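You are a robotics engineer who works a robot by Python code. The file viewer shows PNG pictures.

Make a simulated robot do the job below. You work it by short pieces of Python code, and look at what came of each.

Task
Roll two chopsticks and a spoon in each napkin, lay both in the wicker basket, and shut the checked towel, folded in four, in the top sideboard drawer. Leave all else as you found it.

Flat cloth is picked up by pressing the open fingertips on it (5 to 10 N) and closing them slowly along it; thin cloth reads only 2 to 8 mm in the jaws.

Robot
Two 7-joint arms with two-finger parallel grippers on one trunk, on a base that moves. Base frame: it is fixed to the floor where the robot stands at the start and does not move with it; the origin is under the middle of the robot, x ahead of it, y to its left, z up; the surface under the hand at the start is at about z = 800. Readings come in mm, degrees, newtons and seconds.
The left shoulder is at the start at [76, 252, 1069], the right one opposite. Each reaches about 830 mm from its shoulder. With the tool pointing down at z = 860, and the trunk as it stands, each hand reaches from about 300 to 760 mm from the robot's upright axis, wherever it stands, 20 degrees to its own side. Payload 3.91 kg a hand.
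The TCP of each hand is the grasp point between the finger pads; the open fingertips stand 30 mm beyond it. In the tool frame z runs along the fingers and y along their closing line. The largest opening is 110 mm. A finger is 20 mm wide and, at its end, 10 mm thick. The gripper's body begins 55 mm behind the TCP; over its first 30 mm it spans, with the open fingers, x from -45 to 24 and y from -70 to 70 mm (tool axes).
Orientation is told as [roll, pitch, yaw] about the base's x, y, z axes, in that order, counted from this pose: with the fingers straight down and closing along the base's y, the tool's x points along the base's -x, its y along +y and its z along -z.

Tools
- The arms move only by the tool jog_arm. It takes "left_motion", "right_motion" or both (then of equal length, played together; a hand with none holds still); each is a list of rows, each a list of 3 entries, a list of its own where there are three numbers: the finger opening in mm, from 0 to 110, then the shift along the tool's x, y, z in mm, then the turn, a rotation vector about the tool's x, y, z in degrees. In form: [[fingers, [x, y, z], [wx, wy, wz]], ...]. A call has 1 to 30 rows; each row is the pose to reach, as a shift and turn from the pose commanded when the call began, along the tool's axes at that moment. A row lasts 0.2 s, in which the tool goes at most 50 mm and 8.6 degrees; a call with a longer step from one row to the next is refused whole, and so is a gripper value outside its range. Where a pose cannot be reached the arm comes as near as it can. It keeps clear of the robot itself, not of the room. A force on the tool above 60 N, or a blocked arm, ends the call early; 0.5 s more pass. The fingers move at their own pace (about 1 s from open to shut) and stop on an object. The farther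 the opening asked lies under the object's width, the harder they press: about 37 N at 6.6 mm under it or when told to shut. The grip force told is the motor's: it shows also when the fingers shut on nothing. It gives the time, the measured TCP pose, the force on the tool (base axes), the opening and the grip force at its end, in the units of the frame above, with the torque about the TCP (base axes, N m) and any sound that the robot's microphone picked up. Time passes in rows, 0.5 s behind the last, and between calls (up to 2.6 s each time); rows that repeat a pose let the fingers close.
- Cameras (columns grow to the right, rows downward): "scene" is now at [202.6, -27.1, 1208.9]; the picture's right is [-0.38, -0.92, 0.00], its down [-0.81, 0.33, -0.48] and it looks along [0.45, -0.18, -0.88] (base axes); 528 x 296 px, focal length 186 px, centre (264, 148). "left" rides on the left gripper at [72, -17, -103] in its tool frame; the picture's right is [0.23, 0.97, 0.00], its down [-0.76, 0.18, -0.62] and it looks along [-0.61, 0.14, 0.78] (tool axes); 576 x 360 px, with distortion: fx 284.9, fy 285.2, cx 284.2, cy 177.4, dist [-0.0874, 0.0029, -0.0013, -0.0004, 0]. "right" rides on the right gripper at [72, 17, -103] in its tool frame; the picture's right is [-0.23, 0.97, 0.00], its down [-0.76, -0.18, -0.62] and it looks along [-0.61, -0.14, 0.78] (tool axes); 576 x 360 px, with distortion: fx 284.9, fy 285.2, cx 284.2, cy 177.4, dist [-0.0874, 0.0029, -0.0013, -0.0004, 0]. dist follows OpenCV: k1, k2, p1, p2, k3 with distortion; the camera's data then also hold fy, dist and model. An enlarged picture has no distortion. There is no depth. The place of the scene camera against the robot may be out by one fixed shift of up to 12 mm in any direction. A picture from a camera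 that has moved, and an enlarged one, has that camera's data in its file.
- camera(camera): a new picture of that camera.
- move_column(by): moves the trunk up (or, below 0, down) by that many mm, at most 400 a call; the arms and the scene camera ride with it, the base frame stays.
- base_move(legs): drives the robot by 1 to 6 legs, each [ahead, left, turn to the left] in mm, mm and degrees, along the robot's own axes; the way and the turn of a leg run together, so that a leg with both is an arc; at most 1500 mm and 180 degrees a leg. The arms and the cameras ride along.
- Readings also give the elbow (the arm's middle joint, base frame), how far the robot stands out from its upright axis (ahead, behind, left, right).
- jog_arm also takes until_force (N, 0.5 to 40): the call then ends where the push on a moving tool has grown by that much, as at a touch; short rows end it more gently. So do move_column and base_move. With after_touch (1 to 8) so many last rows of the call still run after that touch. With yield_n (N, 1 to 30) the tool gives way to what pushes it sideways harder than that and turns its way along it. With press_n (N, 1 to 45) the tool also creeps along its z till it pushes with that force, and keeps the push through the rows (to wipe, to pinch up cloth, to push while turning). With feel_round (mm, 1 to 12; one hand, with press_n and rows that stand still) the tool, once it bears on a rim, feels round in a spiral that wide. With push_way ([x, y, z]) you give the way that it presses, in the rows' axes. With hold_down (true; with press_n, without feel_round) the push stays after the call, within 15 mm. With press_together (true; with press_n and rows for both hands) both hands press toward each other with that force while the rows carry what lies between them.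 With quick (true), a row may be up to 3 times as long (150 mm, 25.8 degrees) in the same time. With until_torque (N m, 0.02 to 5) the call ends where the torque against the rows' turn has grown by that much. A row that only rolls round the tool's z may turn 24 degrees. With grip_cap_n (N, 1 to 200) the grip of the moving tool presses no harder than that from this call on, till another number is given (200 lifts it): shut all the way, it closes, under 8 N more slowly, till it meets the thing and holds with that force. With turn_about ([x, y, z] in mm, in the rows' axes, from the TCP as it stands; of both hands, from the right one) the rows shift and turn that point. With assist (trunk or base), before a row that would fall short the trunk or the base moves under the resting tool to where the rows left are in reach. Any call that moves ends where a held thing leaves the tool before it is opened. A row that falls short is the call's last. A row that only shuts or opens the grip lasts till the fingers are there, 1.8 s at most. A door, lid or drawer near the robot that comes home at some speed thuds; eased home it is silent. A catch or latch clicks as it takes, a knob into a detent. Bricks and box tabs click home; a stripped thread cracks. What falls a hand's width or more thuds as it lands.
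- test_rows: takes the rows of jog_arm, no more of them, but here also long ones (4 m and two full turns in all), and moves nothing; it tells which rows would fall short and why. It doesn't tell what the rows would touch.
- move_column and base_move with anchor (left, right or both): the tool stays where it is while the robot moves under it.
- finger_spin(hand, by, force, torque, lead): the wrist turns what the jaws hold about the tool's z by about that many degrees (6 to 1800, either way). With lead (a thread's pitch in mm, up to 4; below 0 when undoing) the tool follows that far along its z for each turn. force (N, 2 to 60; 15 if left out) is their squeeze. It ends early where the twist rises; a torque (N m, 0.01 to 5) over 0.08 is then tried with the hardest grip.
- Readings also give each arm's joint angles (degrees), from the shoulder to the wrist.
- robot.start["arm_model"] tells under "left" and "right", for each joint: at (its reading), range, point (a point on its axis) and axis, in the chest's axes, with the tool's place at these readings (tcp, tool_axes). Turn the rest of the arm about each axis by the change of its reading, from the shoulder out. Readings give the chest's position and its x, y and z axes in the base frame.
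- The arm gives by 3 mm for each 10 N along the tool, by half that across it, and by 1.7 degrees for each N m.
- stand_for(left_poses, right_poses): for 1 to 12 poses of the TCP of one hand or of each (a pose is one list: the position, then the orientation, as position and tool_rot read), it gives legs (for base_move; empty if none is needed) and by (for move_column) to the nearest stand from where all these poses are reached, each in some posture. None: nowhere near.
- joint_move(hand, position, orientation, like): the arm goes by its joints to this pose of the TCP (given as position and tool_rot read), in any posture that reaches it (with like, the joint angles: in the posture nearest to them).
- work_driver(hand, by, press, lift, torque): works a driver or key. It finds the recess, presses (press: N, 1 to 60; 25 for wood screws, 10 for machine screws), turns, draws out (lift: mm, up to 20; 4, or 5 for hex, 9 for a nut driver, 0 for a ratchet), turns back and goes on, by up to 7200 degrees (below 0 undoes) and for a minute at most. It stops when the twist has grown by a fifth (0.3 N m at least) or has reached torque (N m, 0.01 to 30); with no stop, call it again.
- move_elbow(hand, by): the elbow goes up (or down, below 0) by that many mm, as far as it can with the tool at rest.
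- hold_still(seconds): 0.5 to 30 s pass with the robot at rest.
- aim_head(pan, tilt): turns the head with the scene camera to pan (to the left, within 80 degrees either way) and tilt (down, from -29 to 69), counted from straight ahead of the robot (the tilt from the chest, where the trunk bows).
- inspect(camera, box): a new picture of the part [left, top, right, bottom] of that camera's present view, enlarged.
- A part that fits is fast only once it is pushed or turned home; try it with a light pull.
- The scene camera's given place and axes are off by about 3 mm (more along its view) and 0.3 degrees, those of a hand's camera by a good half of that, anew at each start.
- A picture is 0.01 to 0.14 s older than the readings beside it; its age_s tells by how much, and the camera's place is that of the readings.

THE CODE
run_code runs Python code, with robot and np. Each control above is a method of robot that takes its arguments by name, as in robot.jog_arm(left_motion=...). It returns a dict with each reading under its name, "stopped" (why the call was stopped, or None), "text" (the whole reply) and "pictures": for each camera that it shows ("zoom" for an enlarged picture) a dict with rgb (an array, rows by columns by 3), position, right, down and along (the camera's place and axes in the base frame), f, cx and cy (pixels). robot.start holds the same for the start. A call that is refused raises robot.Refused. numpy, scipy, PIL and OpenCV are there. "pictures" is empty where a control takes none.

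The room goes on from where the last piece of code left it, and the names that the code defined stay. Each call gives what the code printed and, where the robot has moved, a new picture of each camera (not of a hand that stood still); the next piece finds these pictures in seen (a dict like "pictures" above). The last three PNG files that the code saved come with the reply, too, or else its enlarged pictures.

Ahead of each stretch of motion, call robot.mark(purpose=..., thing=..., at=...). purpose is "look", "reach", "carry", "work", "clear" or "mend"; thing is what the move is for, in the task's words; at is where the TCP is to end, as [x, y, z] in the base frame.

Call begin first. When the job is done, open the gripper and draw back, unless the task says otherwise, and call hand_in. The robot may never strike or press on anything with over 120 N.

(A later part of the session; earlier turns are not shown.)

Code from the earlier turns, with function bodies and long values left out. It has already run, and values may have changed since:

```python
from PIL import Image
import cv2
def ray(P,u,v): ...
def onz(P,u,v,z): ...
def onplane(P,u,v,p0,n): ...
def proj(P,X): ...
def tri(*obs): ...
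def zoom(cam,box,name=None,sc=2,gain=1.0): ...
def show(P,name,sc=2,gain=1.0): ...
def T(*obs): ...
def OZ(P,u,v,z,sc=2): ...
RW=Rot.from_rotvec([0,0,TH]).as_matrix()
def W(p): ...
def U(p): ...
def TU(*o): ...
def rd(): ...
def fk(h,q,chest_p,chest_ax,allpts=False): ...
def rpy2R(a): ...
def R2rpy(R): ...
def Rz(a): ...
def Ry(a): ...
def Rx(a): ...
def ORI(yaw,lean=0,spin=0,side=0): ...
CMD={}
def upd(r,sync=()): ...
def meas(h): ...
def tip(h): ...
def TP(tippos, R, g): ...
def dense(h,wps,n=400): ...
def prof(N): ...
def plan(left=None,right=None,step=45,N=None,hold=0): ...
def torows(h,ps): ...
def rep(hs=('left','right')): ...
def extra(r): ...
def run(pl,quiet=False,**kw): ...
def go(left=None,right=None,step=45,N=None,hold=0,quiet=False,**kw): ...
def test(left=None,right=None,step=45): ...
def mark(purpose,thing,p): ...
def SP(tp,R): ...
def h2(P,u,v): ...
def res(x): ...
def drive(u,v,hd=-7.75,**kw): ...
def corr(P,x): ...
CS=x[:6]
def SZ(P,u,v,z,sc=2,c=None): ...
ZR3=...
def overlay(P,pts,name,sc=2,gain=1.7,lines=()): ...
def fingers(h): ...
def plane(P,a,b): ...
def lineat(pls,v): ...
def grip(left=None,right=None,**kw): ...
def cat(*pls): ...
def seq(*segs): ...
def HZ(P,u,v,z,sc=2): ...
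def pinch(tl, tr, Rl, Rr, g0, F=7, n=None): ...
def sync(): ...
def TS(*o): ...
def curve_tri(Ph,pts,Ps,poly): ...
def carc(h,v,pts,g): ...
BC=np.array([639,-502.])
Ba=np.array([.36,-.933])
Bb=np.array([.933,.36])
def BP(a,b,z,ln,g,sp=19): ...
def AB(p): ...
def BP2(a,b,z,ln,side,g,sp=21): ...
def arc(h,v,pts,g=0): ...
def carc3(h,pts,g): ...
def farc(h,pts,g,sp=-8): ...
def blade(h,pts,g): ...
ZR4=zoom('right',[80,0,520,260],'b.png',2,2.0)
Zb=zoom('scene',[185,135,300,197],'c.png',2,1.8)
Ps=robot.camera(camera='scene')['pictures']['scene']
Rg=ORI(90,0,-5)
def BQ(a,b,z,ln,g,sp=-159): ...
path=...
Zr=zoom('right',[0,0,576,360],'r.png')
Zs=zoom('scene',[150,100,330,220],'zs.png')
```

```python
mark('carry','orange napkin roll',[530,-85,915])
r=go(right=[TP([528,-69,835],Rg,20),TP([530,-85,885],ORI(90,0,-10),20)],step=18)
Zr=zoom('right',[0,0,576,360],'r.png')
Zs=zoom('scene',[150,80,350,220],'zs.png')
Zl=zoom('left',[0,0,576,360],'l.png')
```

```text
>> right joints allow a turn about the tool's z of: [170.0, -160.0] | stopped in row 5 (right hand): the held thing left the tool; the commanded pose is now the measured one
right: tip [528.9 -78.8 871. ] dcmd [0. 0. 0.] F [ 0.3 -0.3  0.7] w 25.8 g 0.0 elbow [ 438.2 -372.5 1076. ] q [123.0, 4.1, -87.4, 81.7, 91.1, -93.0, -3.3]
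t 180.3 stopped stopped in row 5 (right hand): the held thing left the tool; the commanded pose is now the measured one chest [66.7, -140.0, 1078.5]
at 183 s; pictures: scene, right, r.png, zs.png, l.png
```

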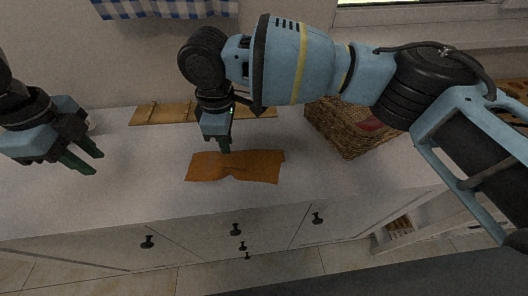

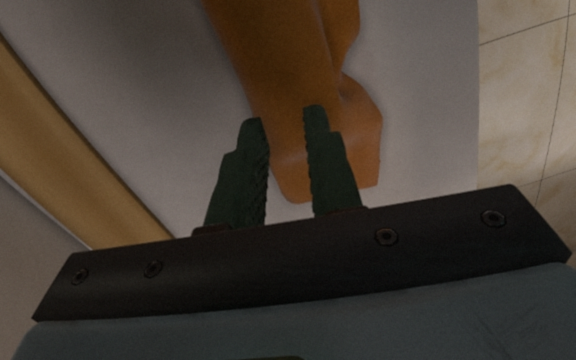

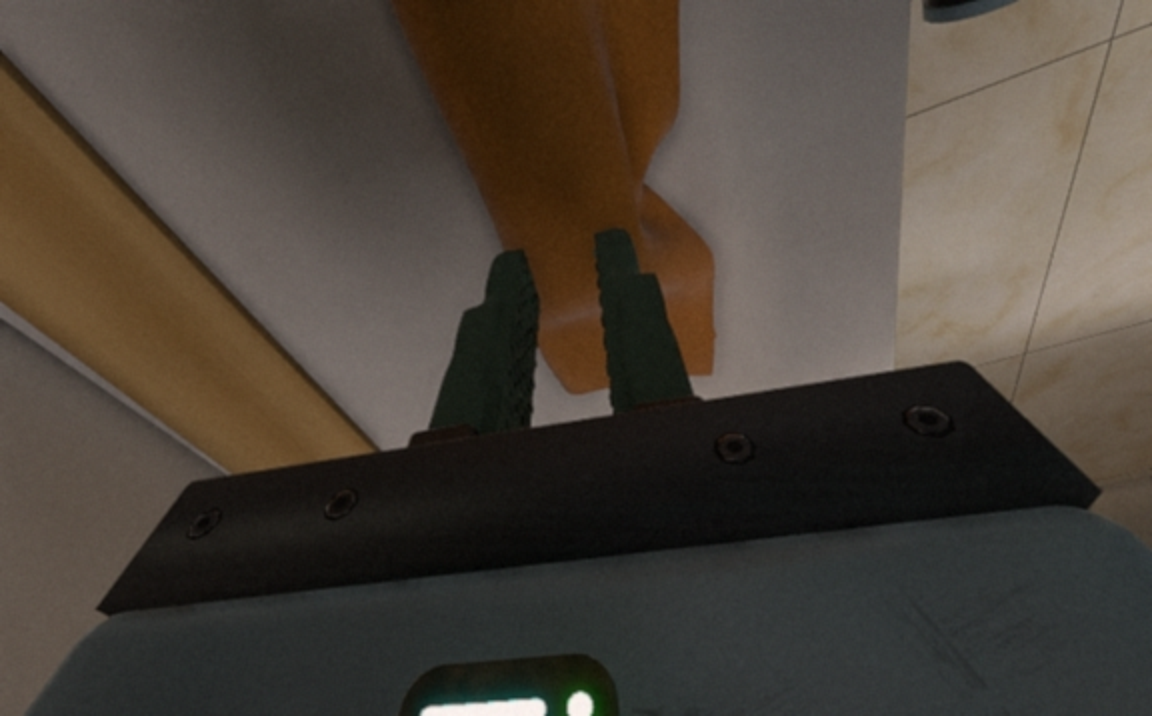

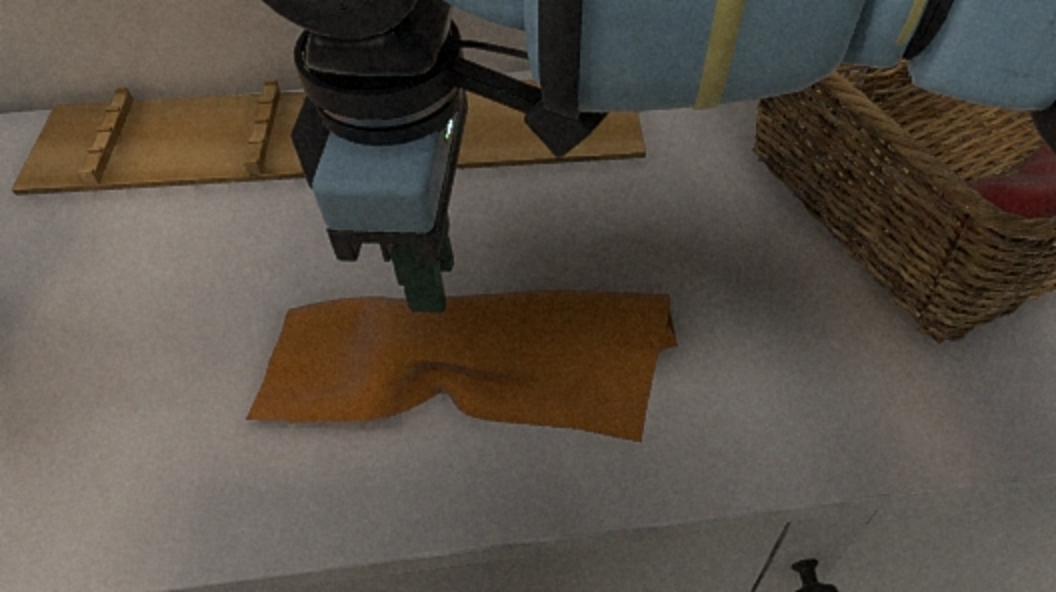

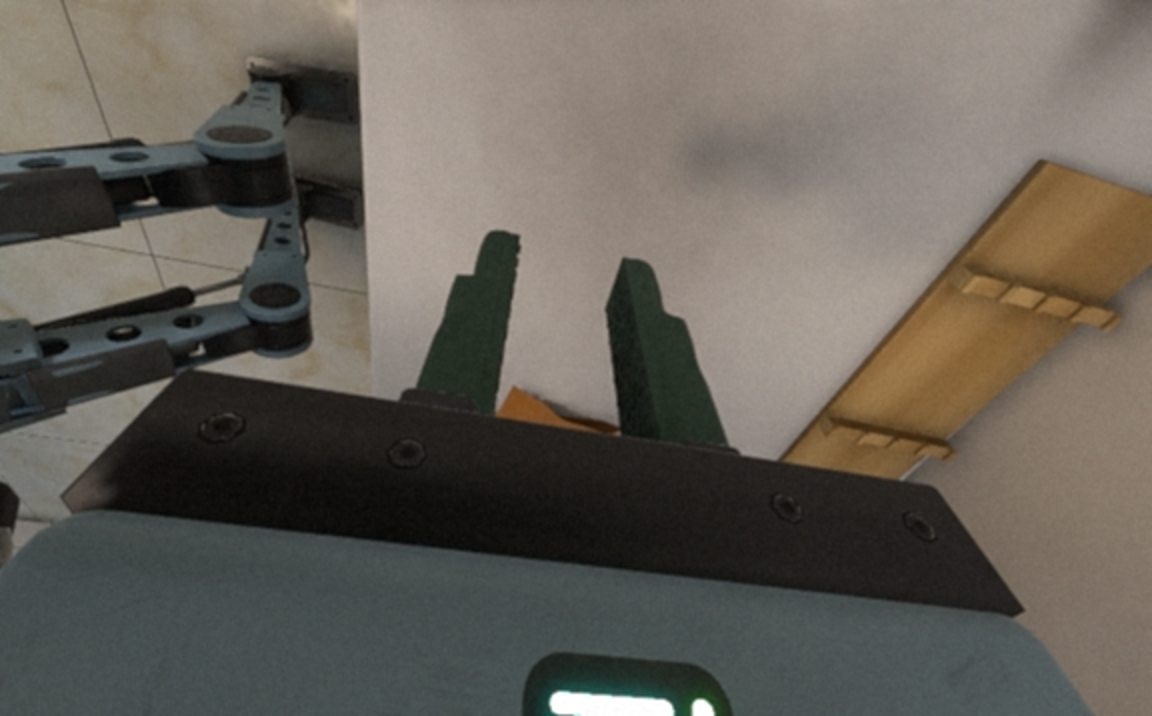

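```python
print(r['text'])
Zs=zoom('scene',[175,135,295,195],'zs.png',gain=1.7)
Zr=zoom('right',[180,0,420,220],'r.png',gain=1.7)
Zl=zoom('left',[230,170,330,230],'l.png',gain=1.3)
```

```text
time_s: 180.3
left_position: [510.0, 122.0, 930.7]
left_tool_rot: [-0.1, 0.1, -97.4]
left_ft_force: [0.3, -0.2, 0.1]
left_wrist_torque: [0.01, 0.03, 0.0]
left_gripper_width: 30.2
left_grasp_force: 0.1
left_joint angles: [125.3, 63.0, -84.7, 114.1, 94.9, -97.1, -38.7]
left_elbow: [327.0, 366.1, 1081.2]
right_position: [513.7, -149.4, 901.0]
right_tool_rot: [0.4, 0.2, 73.7]
right_ft_force: [0.3, -0.3, 0.7]
right_wrist_torque: [0.04, 0.03, -0.01]
right_gripper_width: 25.8
right_grasp_force: 0.0
right_joint angles: [123.0, 4.1, -87.4, 81.7, 91.1, -93.0, -3.3]
right_elbow: [384.0, -428.2, 1076.0]
right joints allow a turn about the tool's z of: [170.0, -160.0]
trunk travel left (down, up): [-331.0, 183.0]
robot x, y, heading: [9.9, -133.5, -7.0]
stands out: [570.0, 310.0, 600.0, 320.0]
chest position: [66.7, -140.0, 1078.5]
chest axes: [[0.8422, -0.1068, -0.5285], [0.1258, 0.9921, 0.0], [0.5243, -0.0665, 0.8489]]
head pan, tilt: [-8.0, 52.0]
stopped in row 5 (right hand): the held thing left the tool; the commanded pose is now the measured one
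at 185 s; pictures: zs.png, r.png, l.png
```

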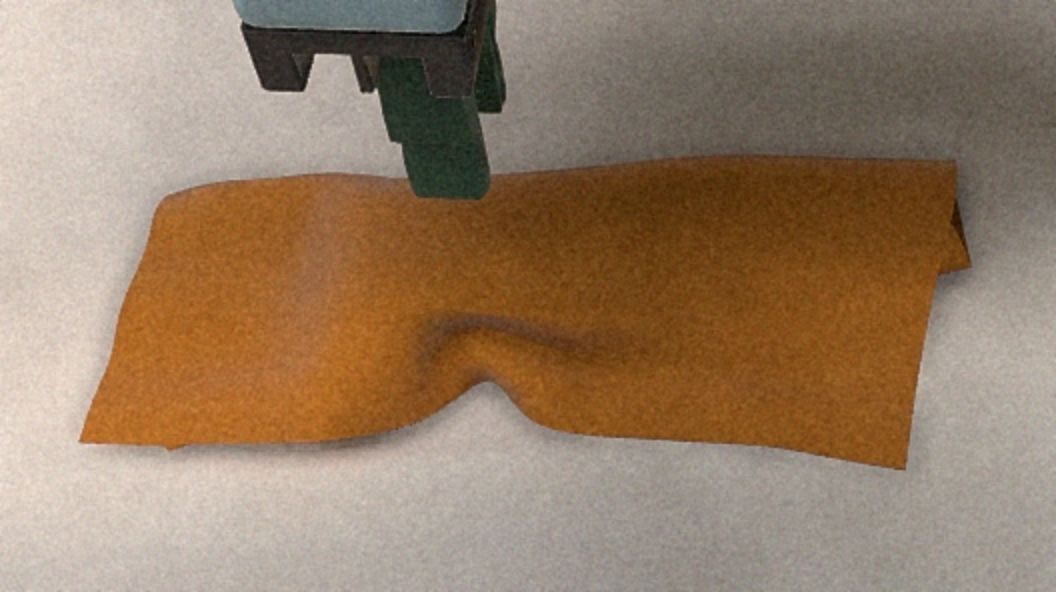

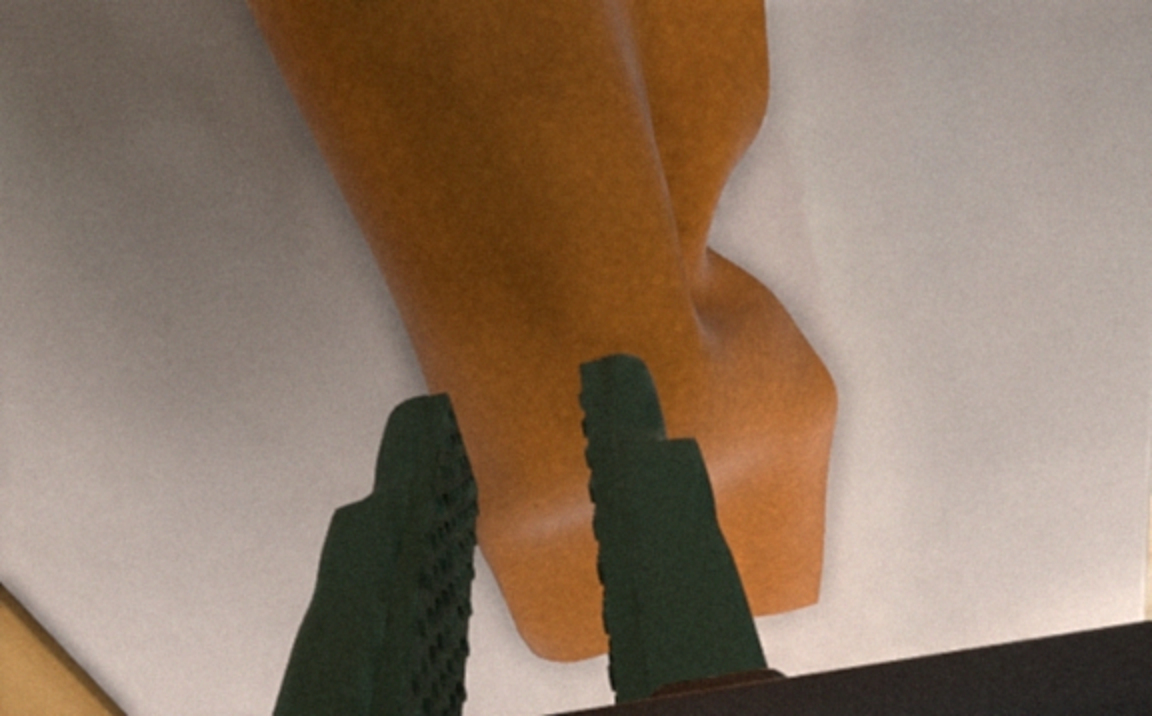

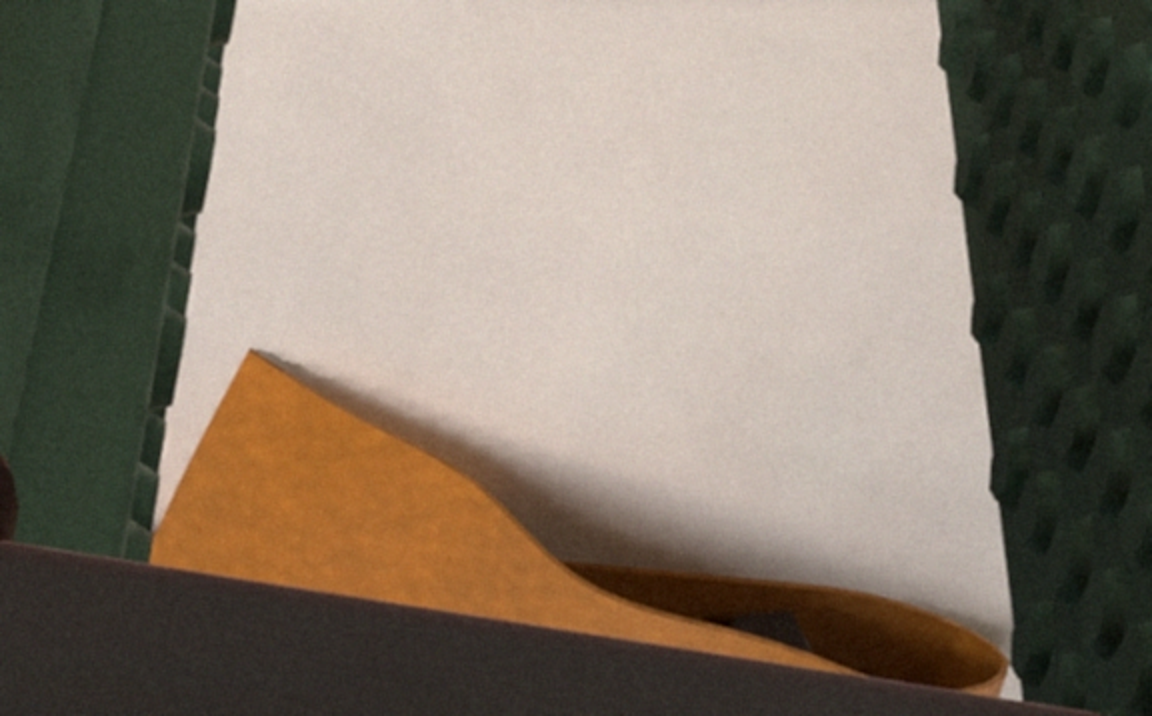

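```python
Zs['hd']=-7.0
for nm,pts,z in (('far',[(160,200),(215,183),(330,173),(400,179),(500,175),(620,165),(740,156),(850,158),(955,161)],808),('tail',[(80,441),(170,448),(330,441),(420,420),(485,380),(550,428),(740,444),(906,469)],802),('rend',[(970,266),(938,275)],802),('crease',[(420,350),(470,320),(540,335),(610,350)],806)):
    print(nm,[tuple(SZ(Zs,x,y,z)[:2].round()) for x,y in pts])
print('hand')
for nm,pts,z in (('far',[(248,0),(290,90),(350,205),(400,310),(432,390),(480,545),(535,655)],810),('tail',[(765,0),(768,110),(708,247),(775,292),(836,390),(818,602)],806),('crease',[(625,0),(650,120),(680,250),(705,335)],812)):
    print(nm,[tuple(HZ(Zr,x,y,z)[:2].round()) for x,y in pts])
Zr2=zoom('right',[100,0,500,250],'r.png',gain=2.0)
Zs2=zoom('scene',[255,140,305,185],'zs.png',gain=2.0)
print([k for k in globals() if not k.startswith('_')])
```

```text
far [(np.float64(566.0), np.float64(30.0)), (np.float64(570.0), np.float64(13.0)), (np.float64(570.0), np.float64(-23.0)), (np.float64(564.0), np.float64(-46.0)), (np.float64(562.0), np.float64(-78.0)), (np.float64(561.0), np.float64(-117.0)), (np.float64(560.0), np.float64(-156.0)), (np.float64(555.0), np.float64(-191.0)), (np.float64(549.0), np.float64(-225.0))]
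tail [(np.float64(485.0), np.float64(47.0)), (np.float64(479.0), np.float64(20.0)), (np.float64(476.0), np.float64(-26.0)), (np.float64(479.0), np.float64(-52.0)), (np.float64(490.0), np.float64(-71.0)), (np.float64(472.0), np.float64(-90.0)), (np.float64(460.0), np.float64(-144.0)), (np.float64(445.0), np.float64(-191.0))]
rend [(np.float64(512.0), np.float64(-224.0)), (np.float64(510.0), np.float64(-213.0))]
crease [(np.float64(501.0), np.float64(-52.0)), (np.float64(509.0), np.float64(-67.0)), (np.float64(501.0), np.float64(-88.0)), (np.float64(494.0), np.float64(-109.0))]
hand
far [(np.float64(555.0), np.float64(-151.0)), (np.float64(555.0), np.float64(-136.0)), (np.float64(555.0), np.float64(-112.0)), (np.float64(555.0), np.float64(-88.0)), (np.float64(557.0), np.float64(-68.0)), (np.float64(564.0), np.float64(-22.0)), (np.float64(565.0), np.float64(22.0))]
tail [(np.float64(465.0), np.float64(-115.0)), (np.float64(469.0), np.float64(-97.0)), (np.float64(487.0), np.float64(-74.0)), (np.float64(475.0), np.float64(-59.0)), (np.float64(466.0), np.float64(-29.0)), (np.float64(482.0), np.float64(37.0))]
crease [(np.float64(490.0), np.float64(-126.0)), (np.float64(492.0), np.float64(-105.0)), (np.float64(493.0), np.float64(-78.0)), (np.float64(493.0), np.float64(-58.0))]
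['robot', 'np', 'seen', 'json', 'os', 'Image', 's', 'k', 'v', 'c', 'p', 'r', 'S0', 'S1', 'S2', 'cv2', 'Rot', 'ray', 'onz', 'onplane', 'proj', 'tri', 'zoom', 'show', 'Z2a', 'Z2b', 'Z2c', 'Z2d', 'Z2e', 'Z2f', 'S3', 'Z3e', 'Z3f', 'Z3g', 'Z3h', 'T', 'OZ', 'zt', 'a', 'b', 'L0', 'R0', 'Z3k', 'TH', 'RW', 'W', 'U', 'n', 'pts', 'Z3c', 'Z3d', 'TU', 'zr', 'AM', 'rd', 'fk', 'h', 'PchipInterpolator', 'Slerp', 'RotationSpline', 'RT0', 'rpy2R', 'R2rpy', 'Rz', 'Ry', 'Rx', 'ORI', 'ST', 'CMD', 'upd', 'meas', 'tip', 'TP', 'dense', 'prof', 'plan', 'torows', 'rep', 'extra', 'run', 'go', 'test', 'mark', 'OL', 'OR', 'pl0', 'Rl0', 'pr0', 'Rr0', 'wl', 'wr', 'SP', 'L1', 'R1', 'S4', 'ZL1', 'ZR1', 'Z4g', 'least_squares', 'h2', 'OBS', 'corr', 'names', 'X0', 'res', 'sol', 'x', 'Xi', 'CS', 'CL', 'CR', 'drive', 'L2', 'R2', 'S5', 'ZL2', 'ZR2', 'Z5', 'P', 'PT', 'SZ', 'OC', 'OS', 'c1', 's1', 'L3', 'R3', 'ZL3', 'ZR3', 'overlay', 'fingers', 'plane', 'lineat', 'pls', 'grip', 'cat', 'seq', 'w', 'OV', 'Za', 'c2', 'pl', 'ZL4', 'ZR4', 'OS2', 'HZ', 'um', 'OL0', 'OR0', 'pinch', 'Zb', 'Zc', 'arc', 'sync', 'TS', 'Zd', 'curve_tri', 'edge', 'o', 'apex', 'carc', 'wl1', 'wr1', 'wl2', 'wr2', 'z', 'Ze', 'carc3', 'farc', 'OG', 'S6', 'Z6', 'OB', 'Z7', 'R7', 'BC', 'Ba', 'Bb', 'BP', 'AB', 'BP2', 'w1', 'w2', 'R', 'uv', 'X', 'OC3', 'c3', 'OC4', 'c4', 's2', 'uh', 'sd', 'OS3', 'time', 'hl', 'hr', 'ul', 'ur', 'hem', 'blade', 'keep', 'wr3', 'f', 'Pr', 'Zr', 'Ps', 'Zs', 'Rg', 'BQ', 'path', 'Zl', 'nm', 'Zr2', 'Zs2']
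at 185 s; pictures: r.png, zs.png
```

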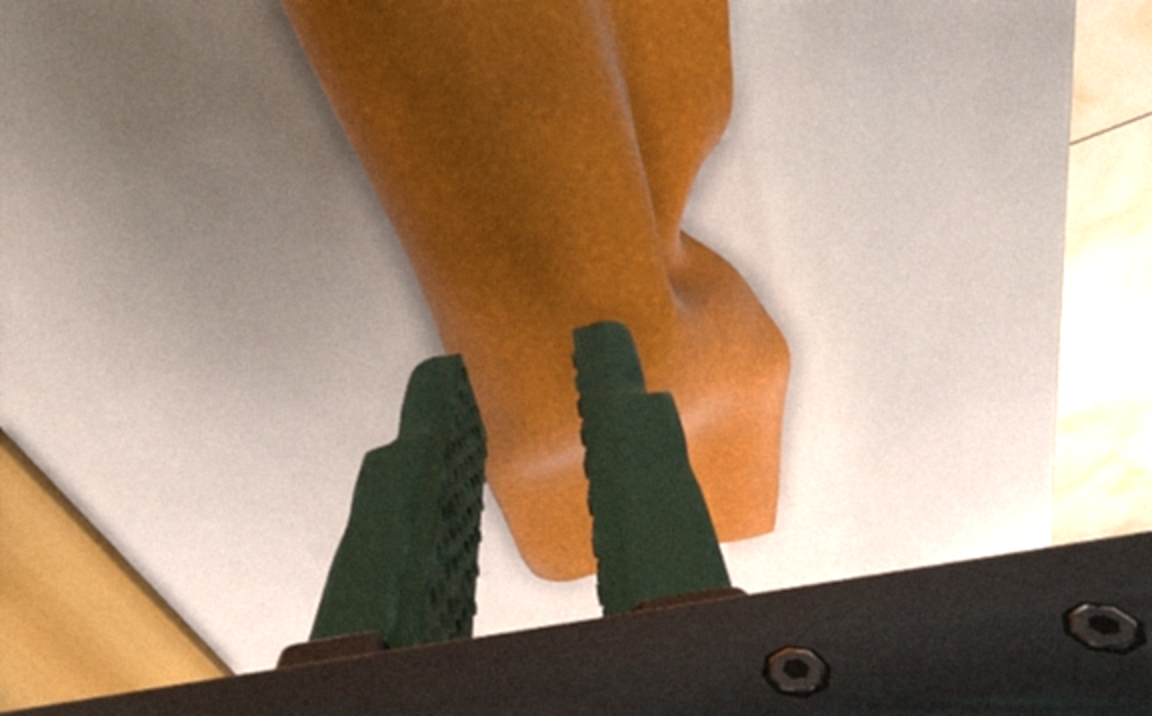

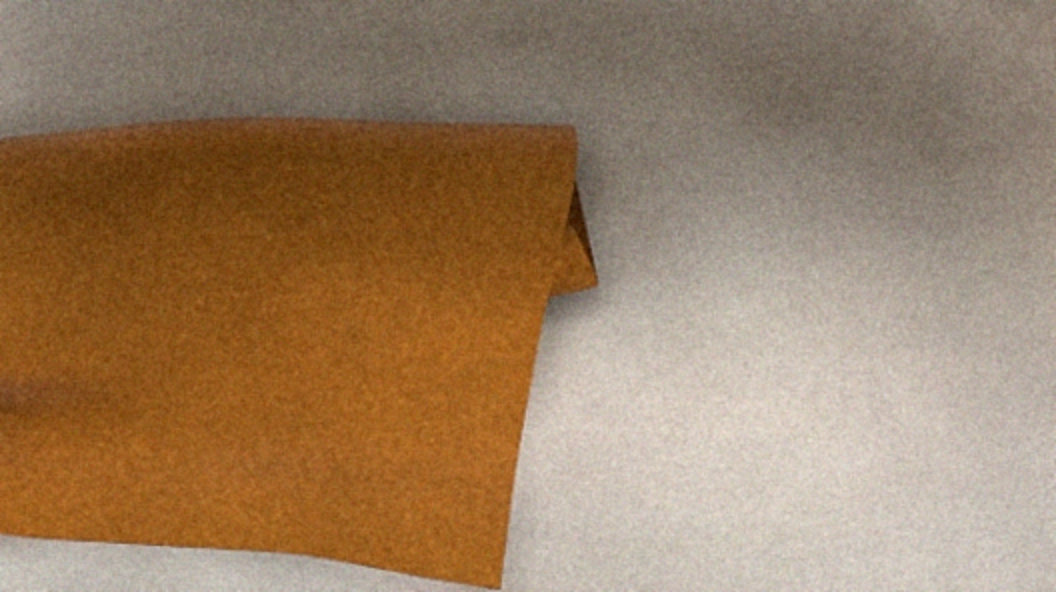

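```python
names=[k for k,v in globals().items() if isinstance(v,dict) and 'rgb' in v]
print(names)
from PIL import ImageDraw
def sheet(ns,fn,cols=4):
    ims=[]
    for n in ns:
        im=Image.fromarray(globals()[n]['rgb']).resize((400,240));ImageDraw.Draw(im).text((4,4),n,fill=(255,255,0));ims.append(im)
    rows=(len(ims)+cols-1)//cols
    S=Image.new('RGB',(400*cols,240*rows))
    for i,im in enumerate(ims): S.paste(im,(400*(i%cols),240*(i//cols)))
    S.save(fn)
sheet(names[:24],'a.png');sheet(names[24:],'b.png')
```

```text
['S0', 'S1', 'S2', 'Z2a', 'Z2b', 'Z2c', 'Z2d', 'Z2e', 'Z2f', 'S3', 'Z3e', 'Z3f', 'Z3g', 'Z3h', 'L0', 'R0', 'Z3k', 'Z3c', 'Z3d', 'L1', 'R1', 'S4', 'ZL1', 'ZR1', 'Z4g', 'L2', 'R2', 'S5', 'ZL2', 'ZR2', 'Z5', 'P', 'L3', 'R3', 'ZL3', 'ZR3', 'Za', 'ZL4', 'ZR4', 'Zb', 'Zc', 'Zd', 'Ze', 'S6', 'Z6', 'Z7', 'R7', 'Pr', 'Zr', 'Ps', 'Zs', 'Zl', 'Zr2', 'Zs2']
at 185 s; pictures: a.png, b.png
```

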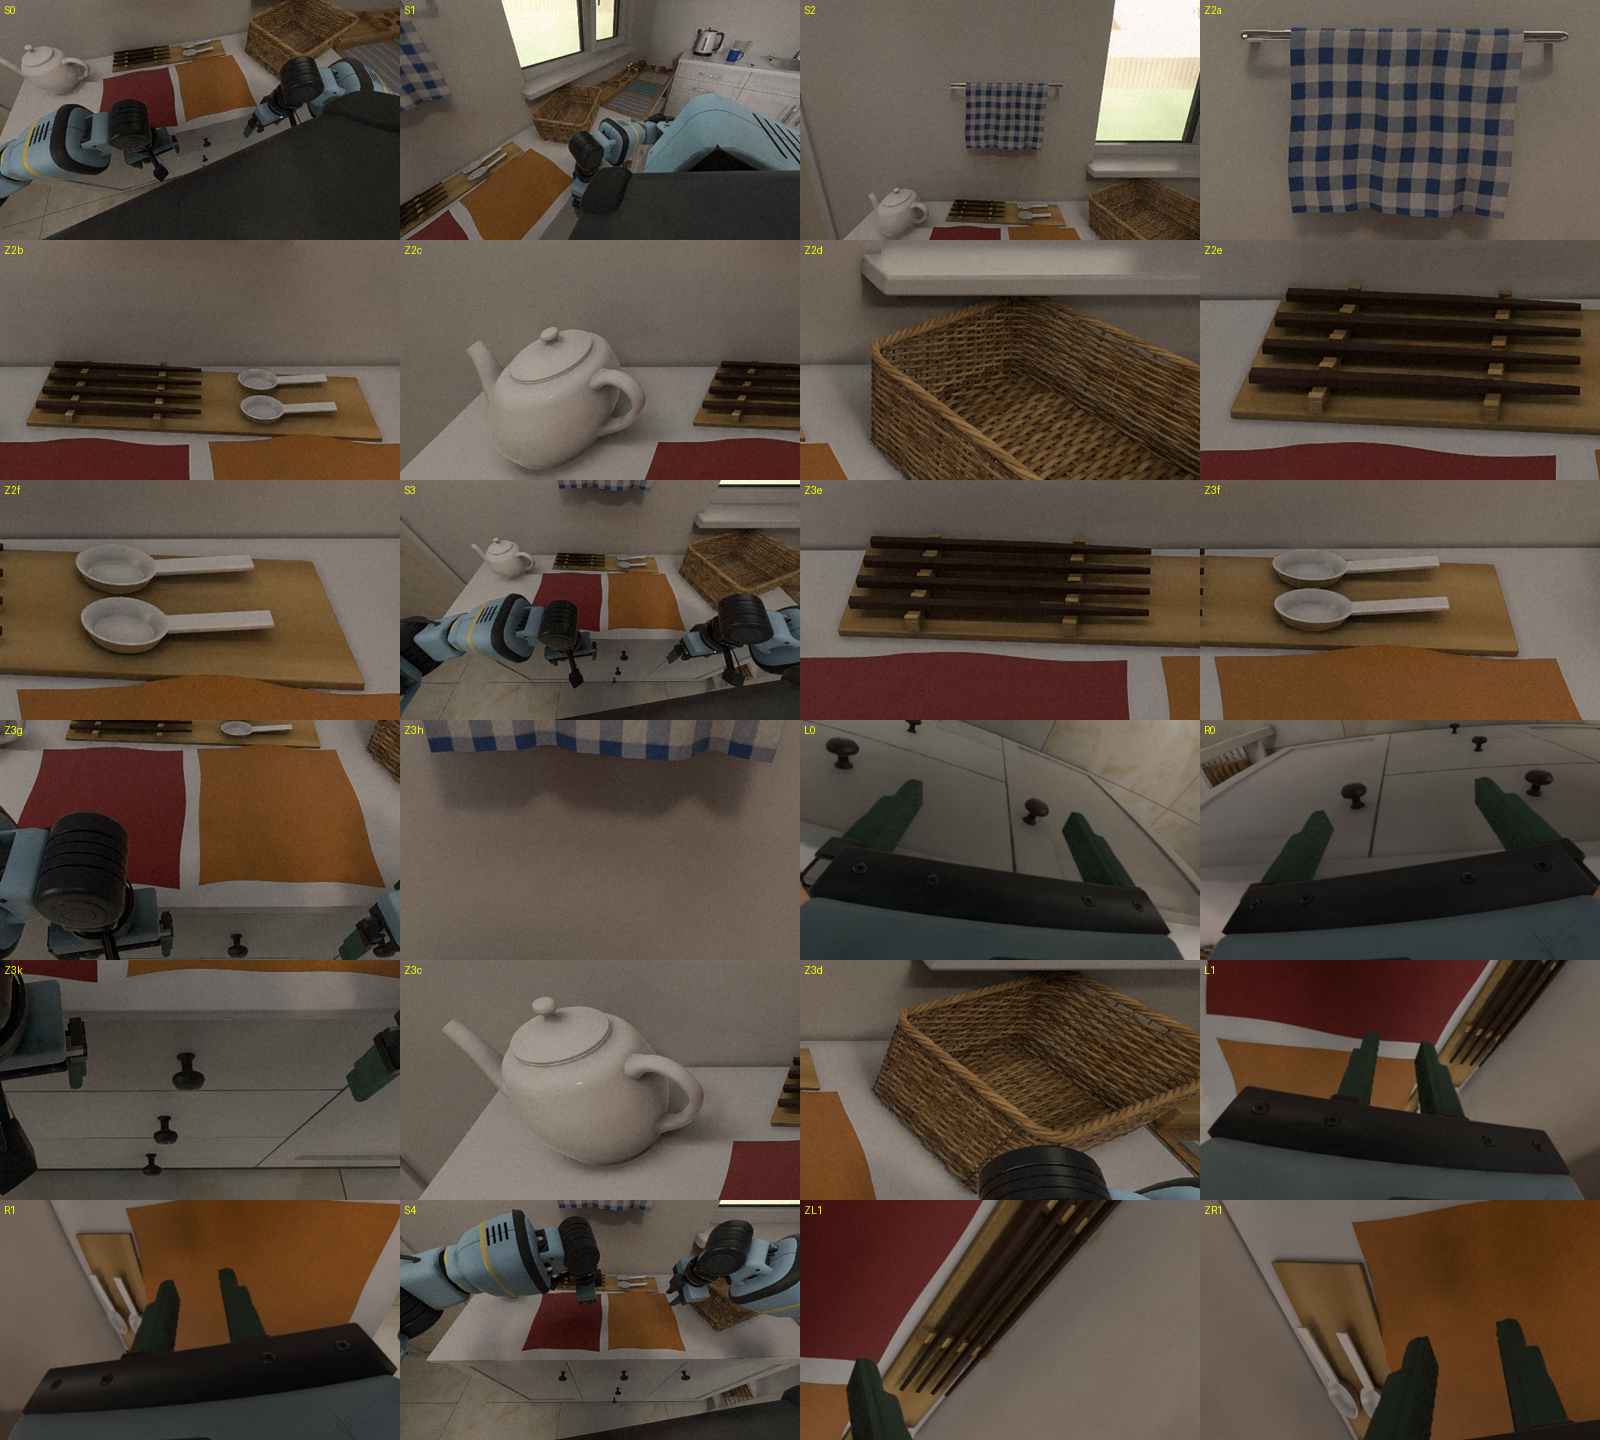

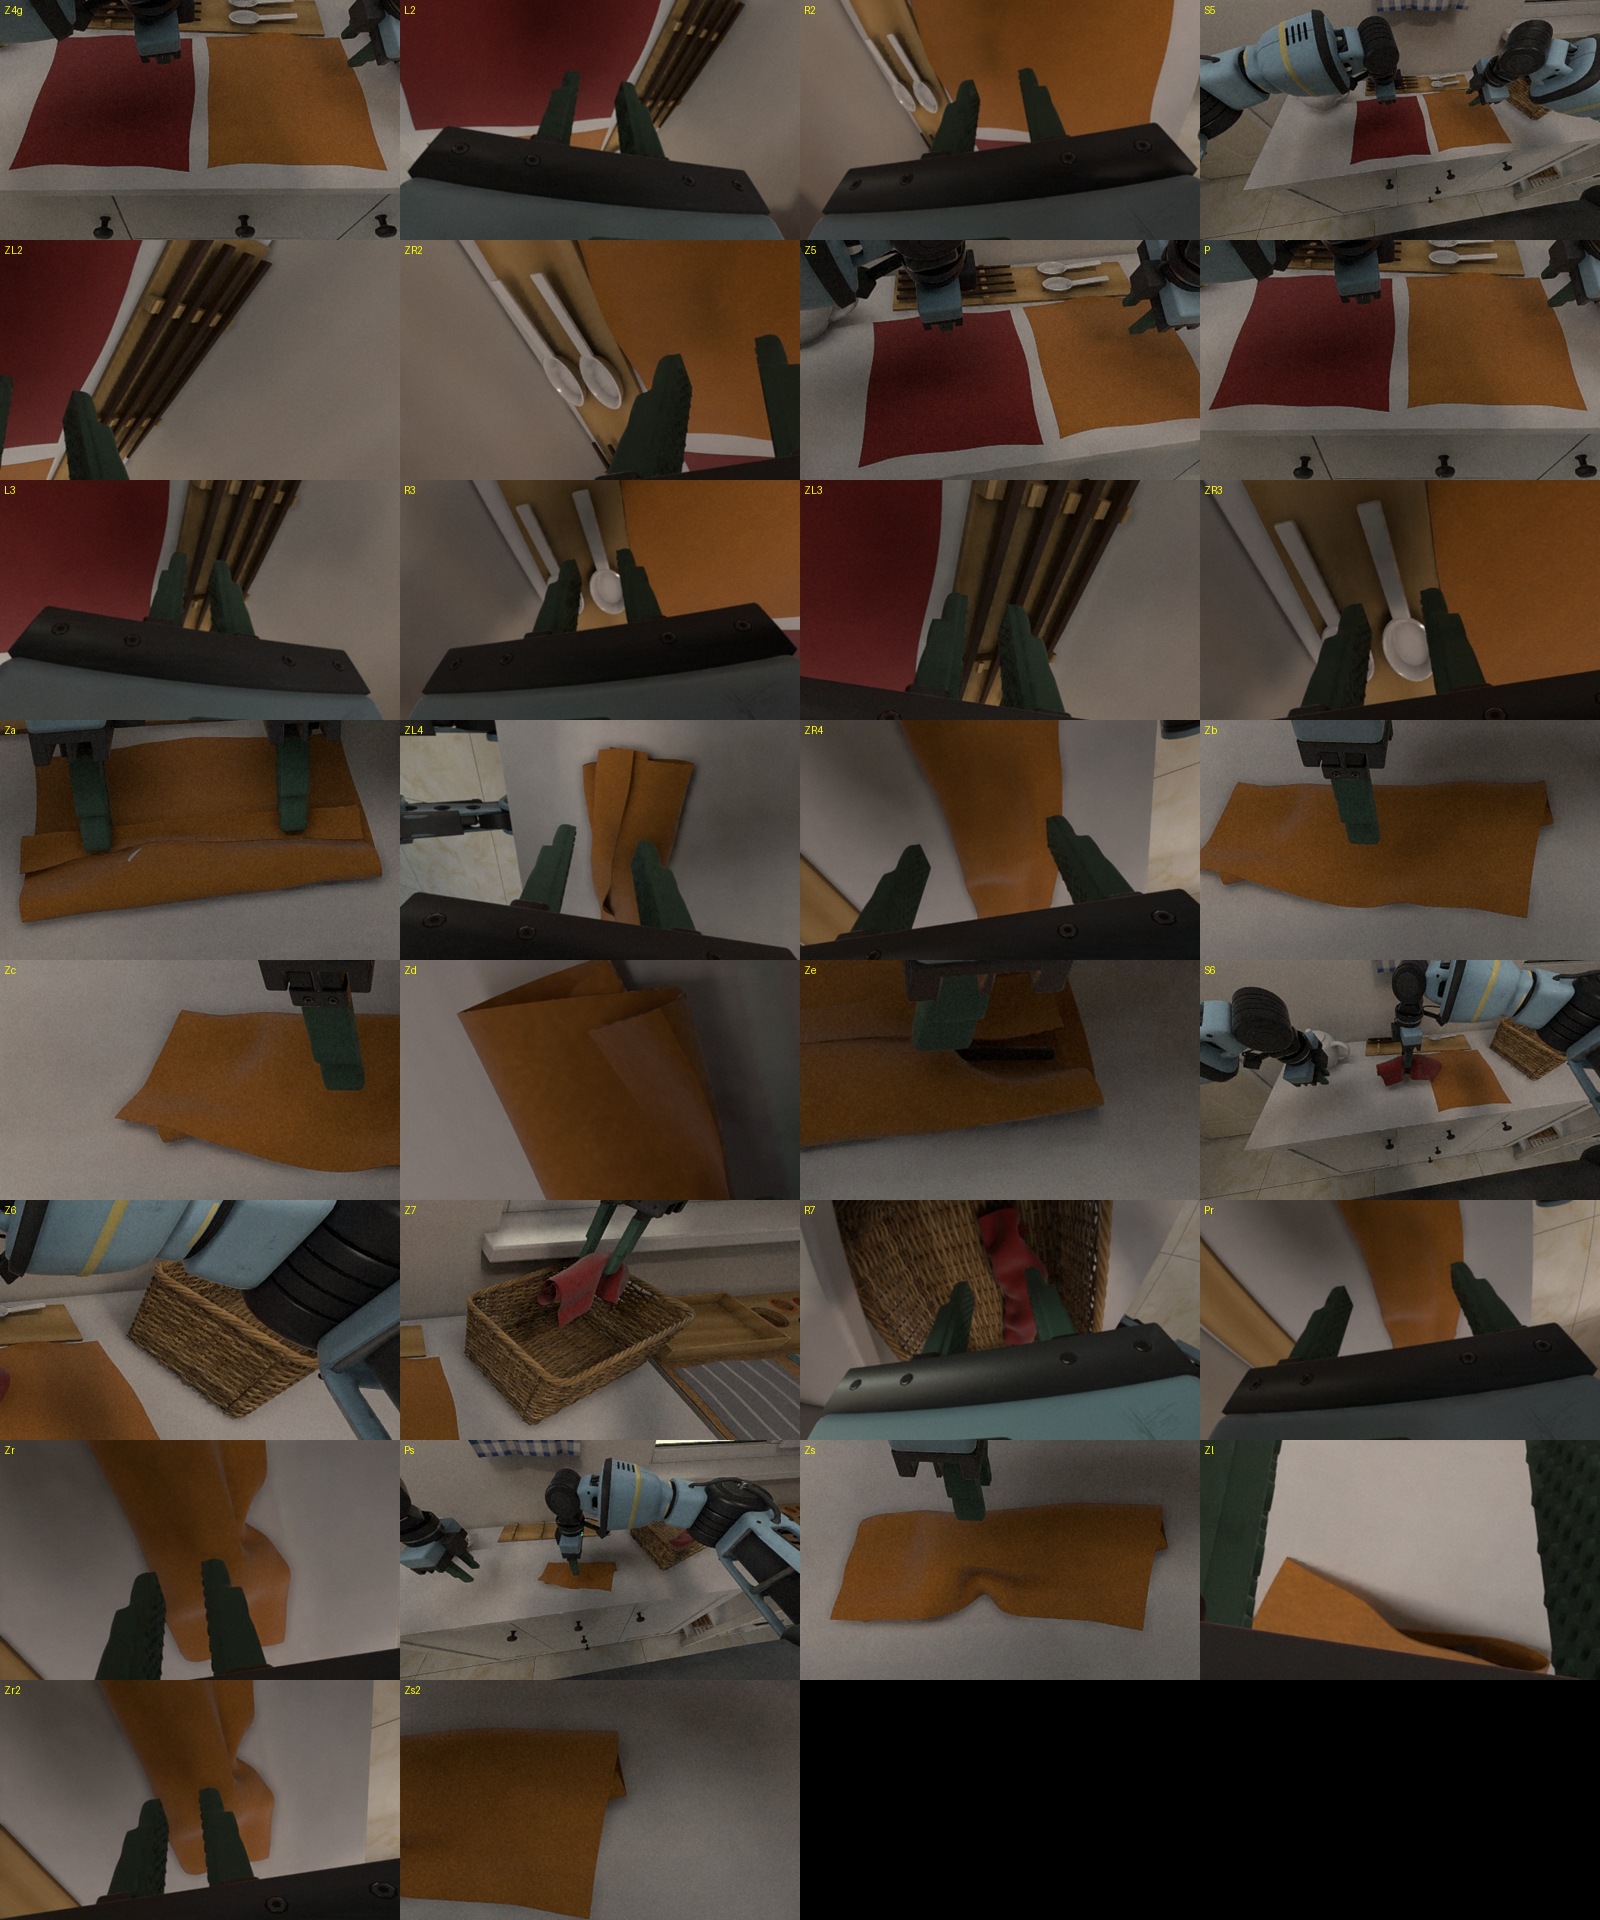

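```python
def ortho(P,z,ub,vb,res=0.3,scene=True,gain=1.8,grid=20):
    Q=corr(P,CS) if scene else P
    us=np.arange(ub[1],ub[0],-res);vs=np.arange(vb[1],vb[0],-res)
    UU,VV=np.meshgrid(us,vs,indexing='ij')
    X=np.stack([UU,VV,np.full_like(UU,z)],-1)@RW.T-np.array(Q['position'])
    d=X@np.array(Q['along']);x=X@np.array(Q['right'])/d*Q['f']+Q['cx'];y=X@np.array(Q['down'])/d*Q['f']+Q['cy']
    im=cv2.remap(P['rgb'],x.astype(np.float32),y.astype(np.float32),cv2.INTER_CUBIC)
    im=Image.fromarray(np.clip(im.astype(float)*gain,0,255).astype(np.uint8));D=ImageDraw.Draw(im)
    for u in range(int(np.ceil(ub[0]/grid)*grid),int(ub[1]),grid):
        yy=(ub[1]-u)/res;D.line([(0,yy),(12,yy)],fill=(0,255,255));D.text((14,yy-5),str(u),fill=(0,255,255))
    for v in range(int(np.ceil(vb[0]/grid)*grid),int(vb[1]),grid):
        xx=(vb[1]-v)/res;D.line([(xx,0),(xx,12)],fill=(0,255,255));D.text((xx-10,14),str(v),fill=(0,255,255))
        for u in range(int(np.ceil(ub[0]/grid)*grid),int(ub[1]),grid):
            yy=(ub[1]-u)/res;D.ellipse([xx-1,yy-1,xx+1,yy+1],fill=(0,255,255))
    return im
def stack(ims,fn):
    S=Image.new('RGB',(max(i.width for i in ims),sum(i.height for i in ims)));y=0
    for i in ims: S.paste(i,(0,y));y+=i.height
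    S.save(fn)
Zb['hd']=-7.0
stack([ortho(Zb,816,(440,600),(-250,70)),ortho(Zs,816,(440,600),(-250,70))],'a.png')
stack([ortho(ZR4,816,(440,600),(-250,70),scene=False),ortho(Zr2,816,(440,600),(-250,70),scene=False)],'b.png')
stack([ortho(ZR3,820,(680,810),(-230,0),res=0.25,scene=False,gain=1.5)],'c.png')
```

```text
at 185 s; pictures: a.png, b.png, c.png
```

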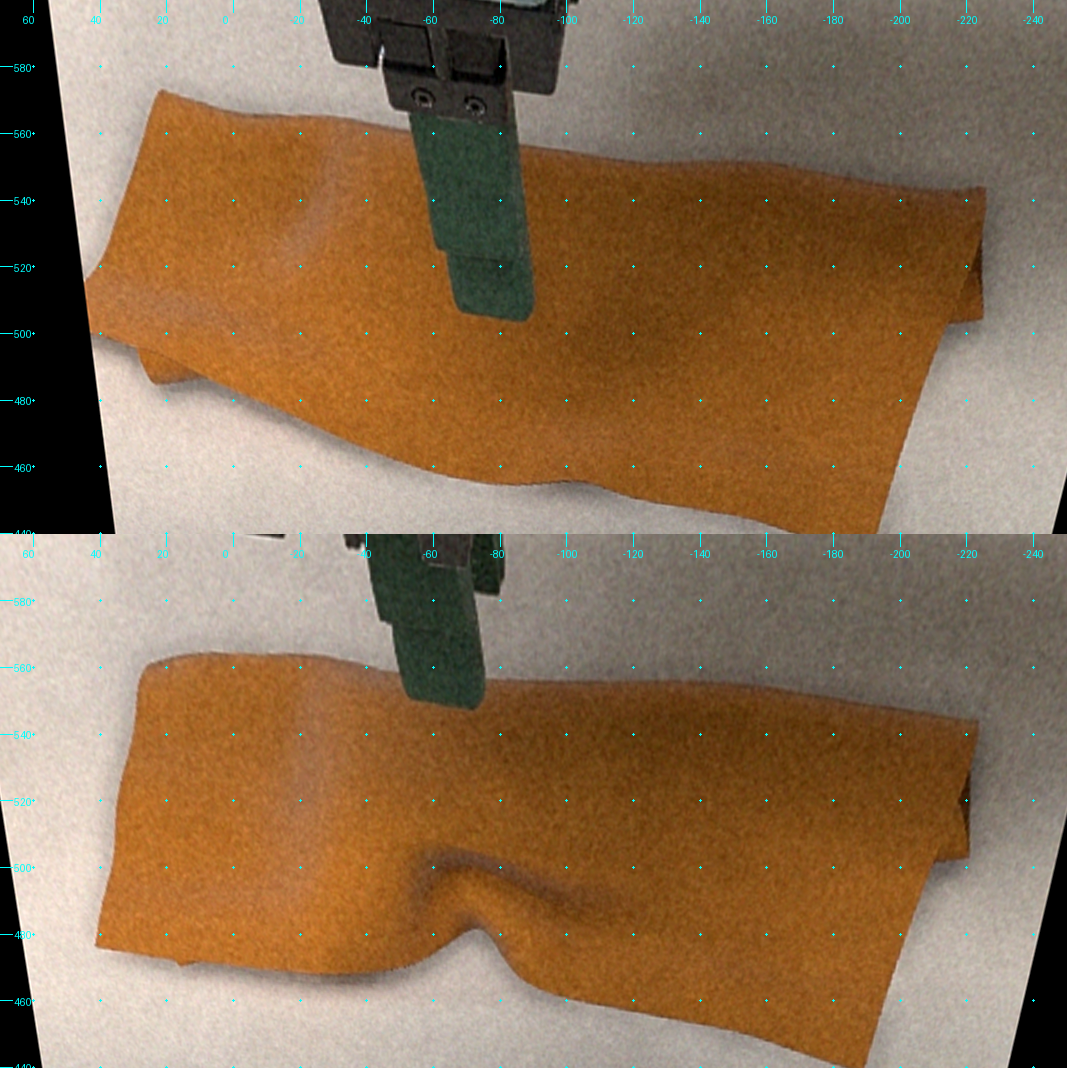

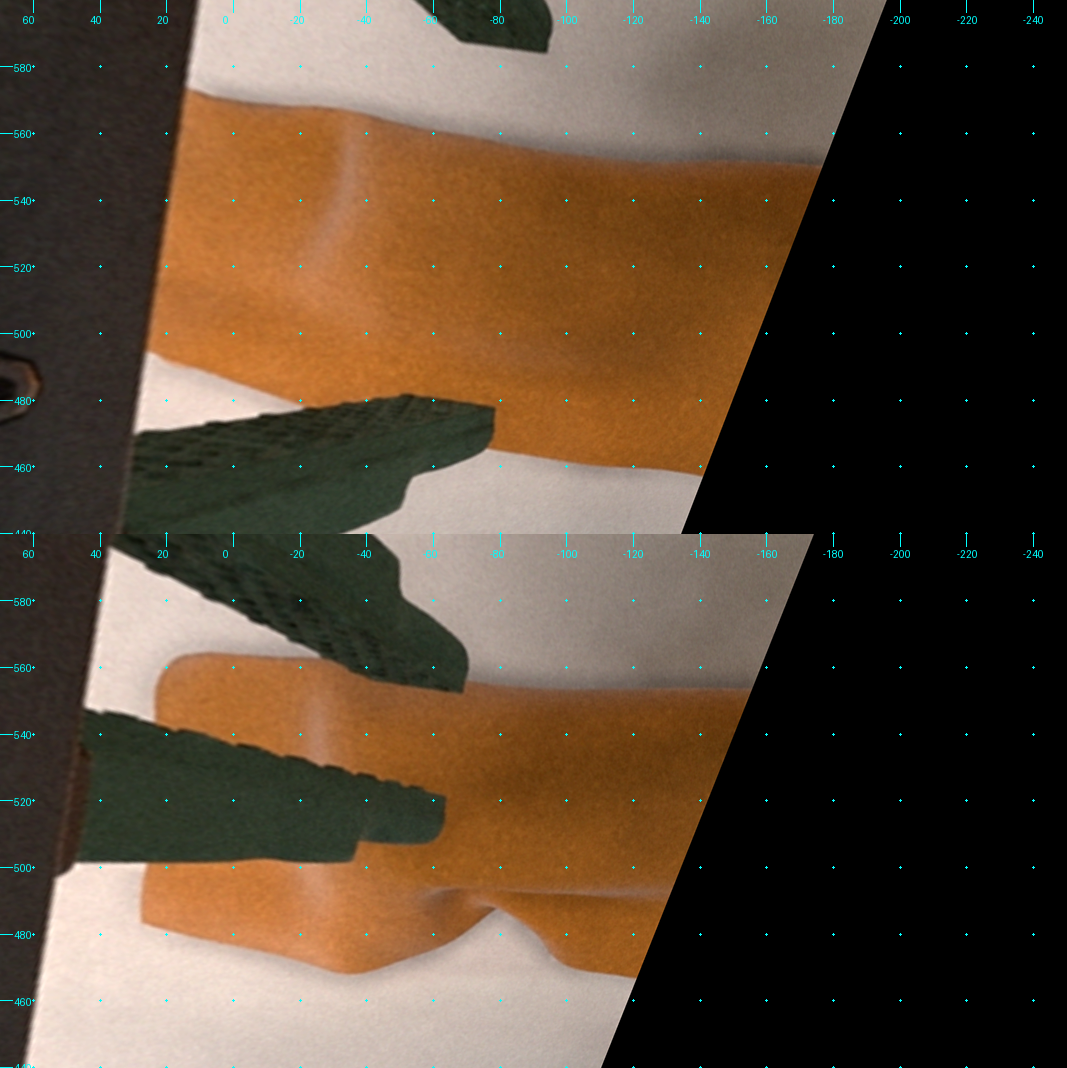

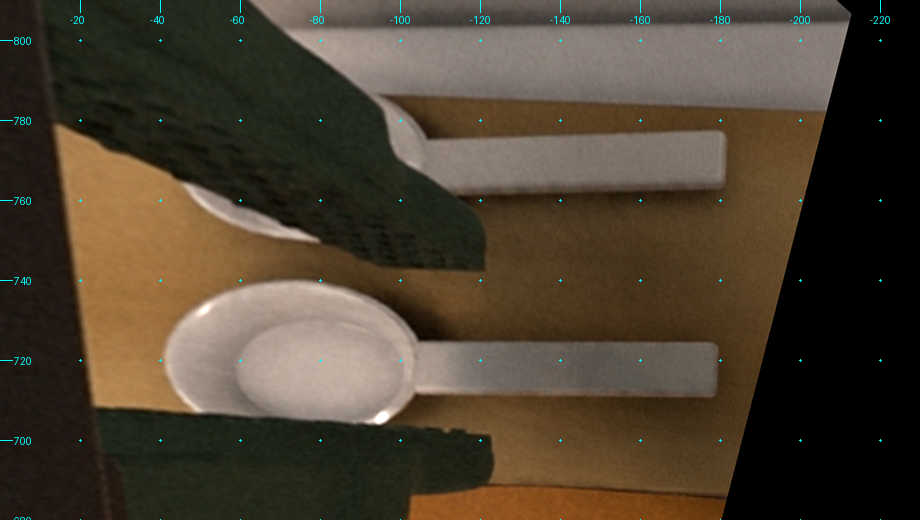

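```python
Rg=ORI(90,0,-4)
CMD['right'][2]=25.8
mark('mend','orange napkin roll',[528,-63,837])
r=go(right=[TP([529,-72,862],ORI(90,0,-7),60),TP([528,-65,840],Rg,78),TP([528,-63,822],Rg,78),TP([528,-63,807],Rg,78)],N=7,grip_cap_n=22)
r=run(seq(('g',{'right':0})))
Zr=zoom('right',[100,0,500,250],'r.png',gain=1.7)
Zs=zoom('scene',[175,135,295,195],'zs.png',gain=1.7)
```

```text
>> right joints allow a turn about the tool's z of: [180.0, -160.0]
right: tip [528.  -62.7 806.6] dcmd [ 0.1  0.3 -0.4] F [ 0.3 -0.2  0.9] w 78.4 g 0.1 elbow [ 436.2 -356.4 1038.9] q [117.0, 1.3, -90.8, 78.9, 85.5, -88.3, -7.6]
t 186.3 stopped None chest [66.8, -140.1, 1078.5]
  >> right joints allow a turn about the tool's z of: [180.0, -160.0]
right: tip [528.1 -63.4 807.9] dcmd [ 0.1 -0.3  0.9] F [ 0.2 -0.1  3.3] w 35.8 g 21.8 elbow [ 436.2 -357.3 1040.1] q [117.1, 1.5, -90.8, 79.1, 85.4, -88.4, -7.5]
t 188.8 stopped None chest [66.6, -140.0, 1078.5]
at 190 s; pictures: scene, right, r.png, zs.png
```

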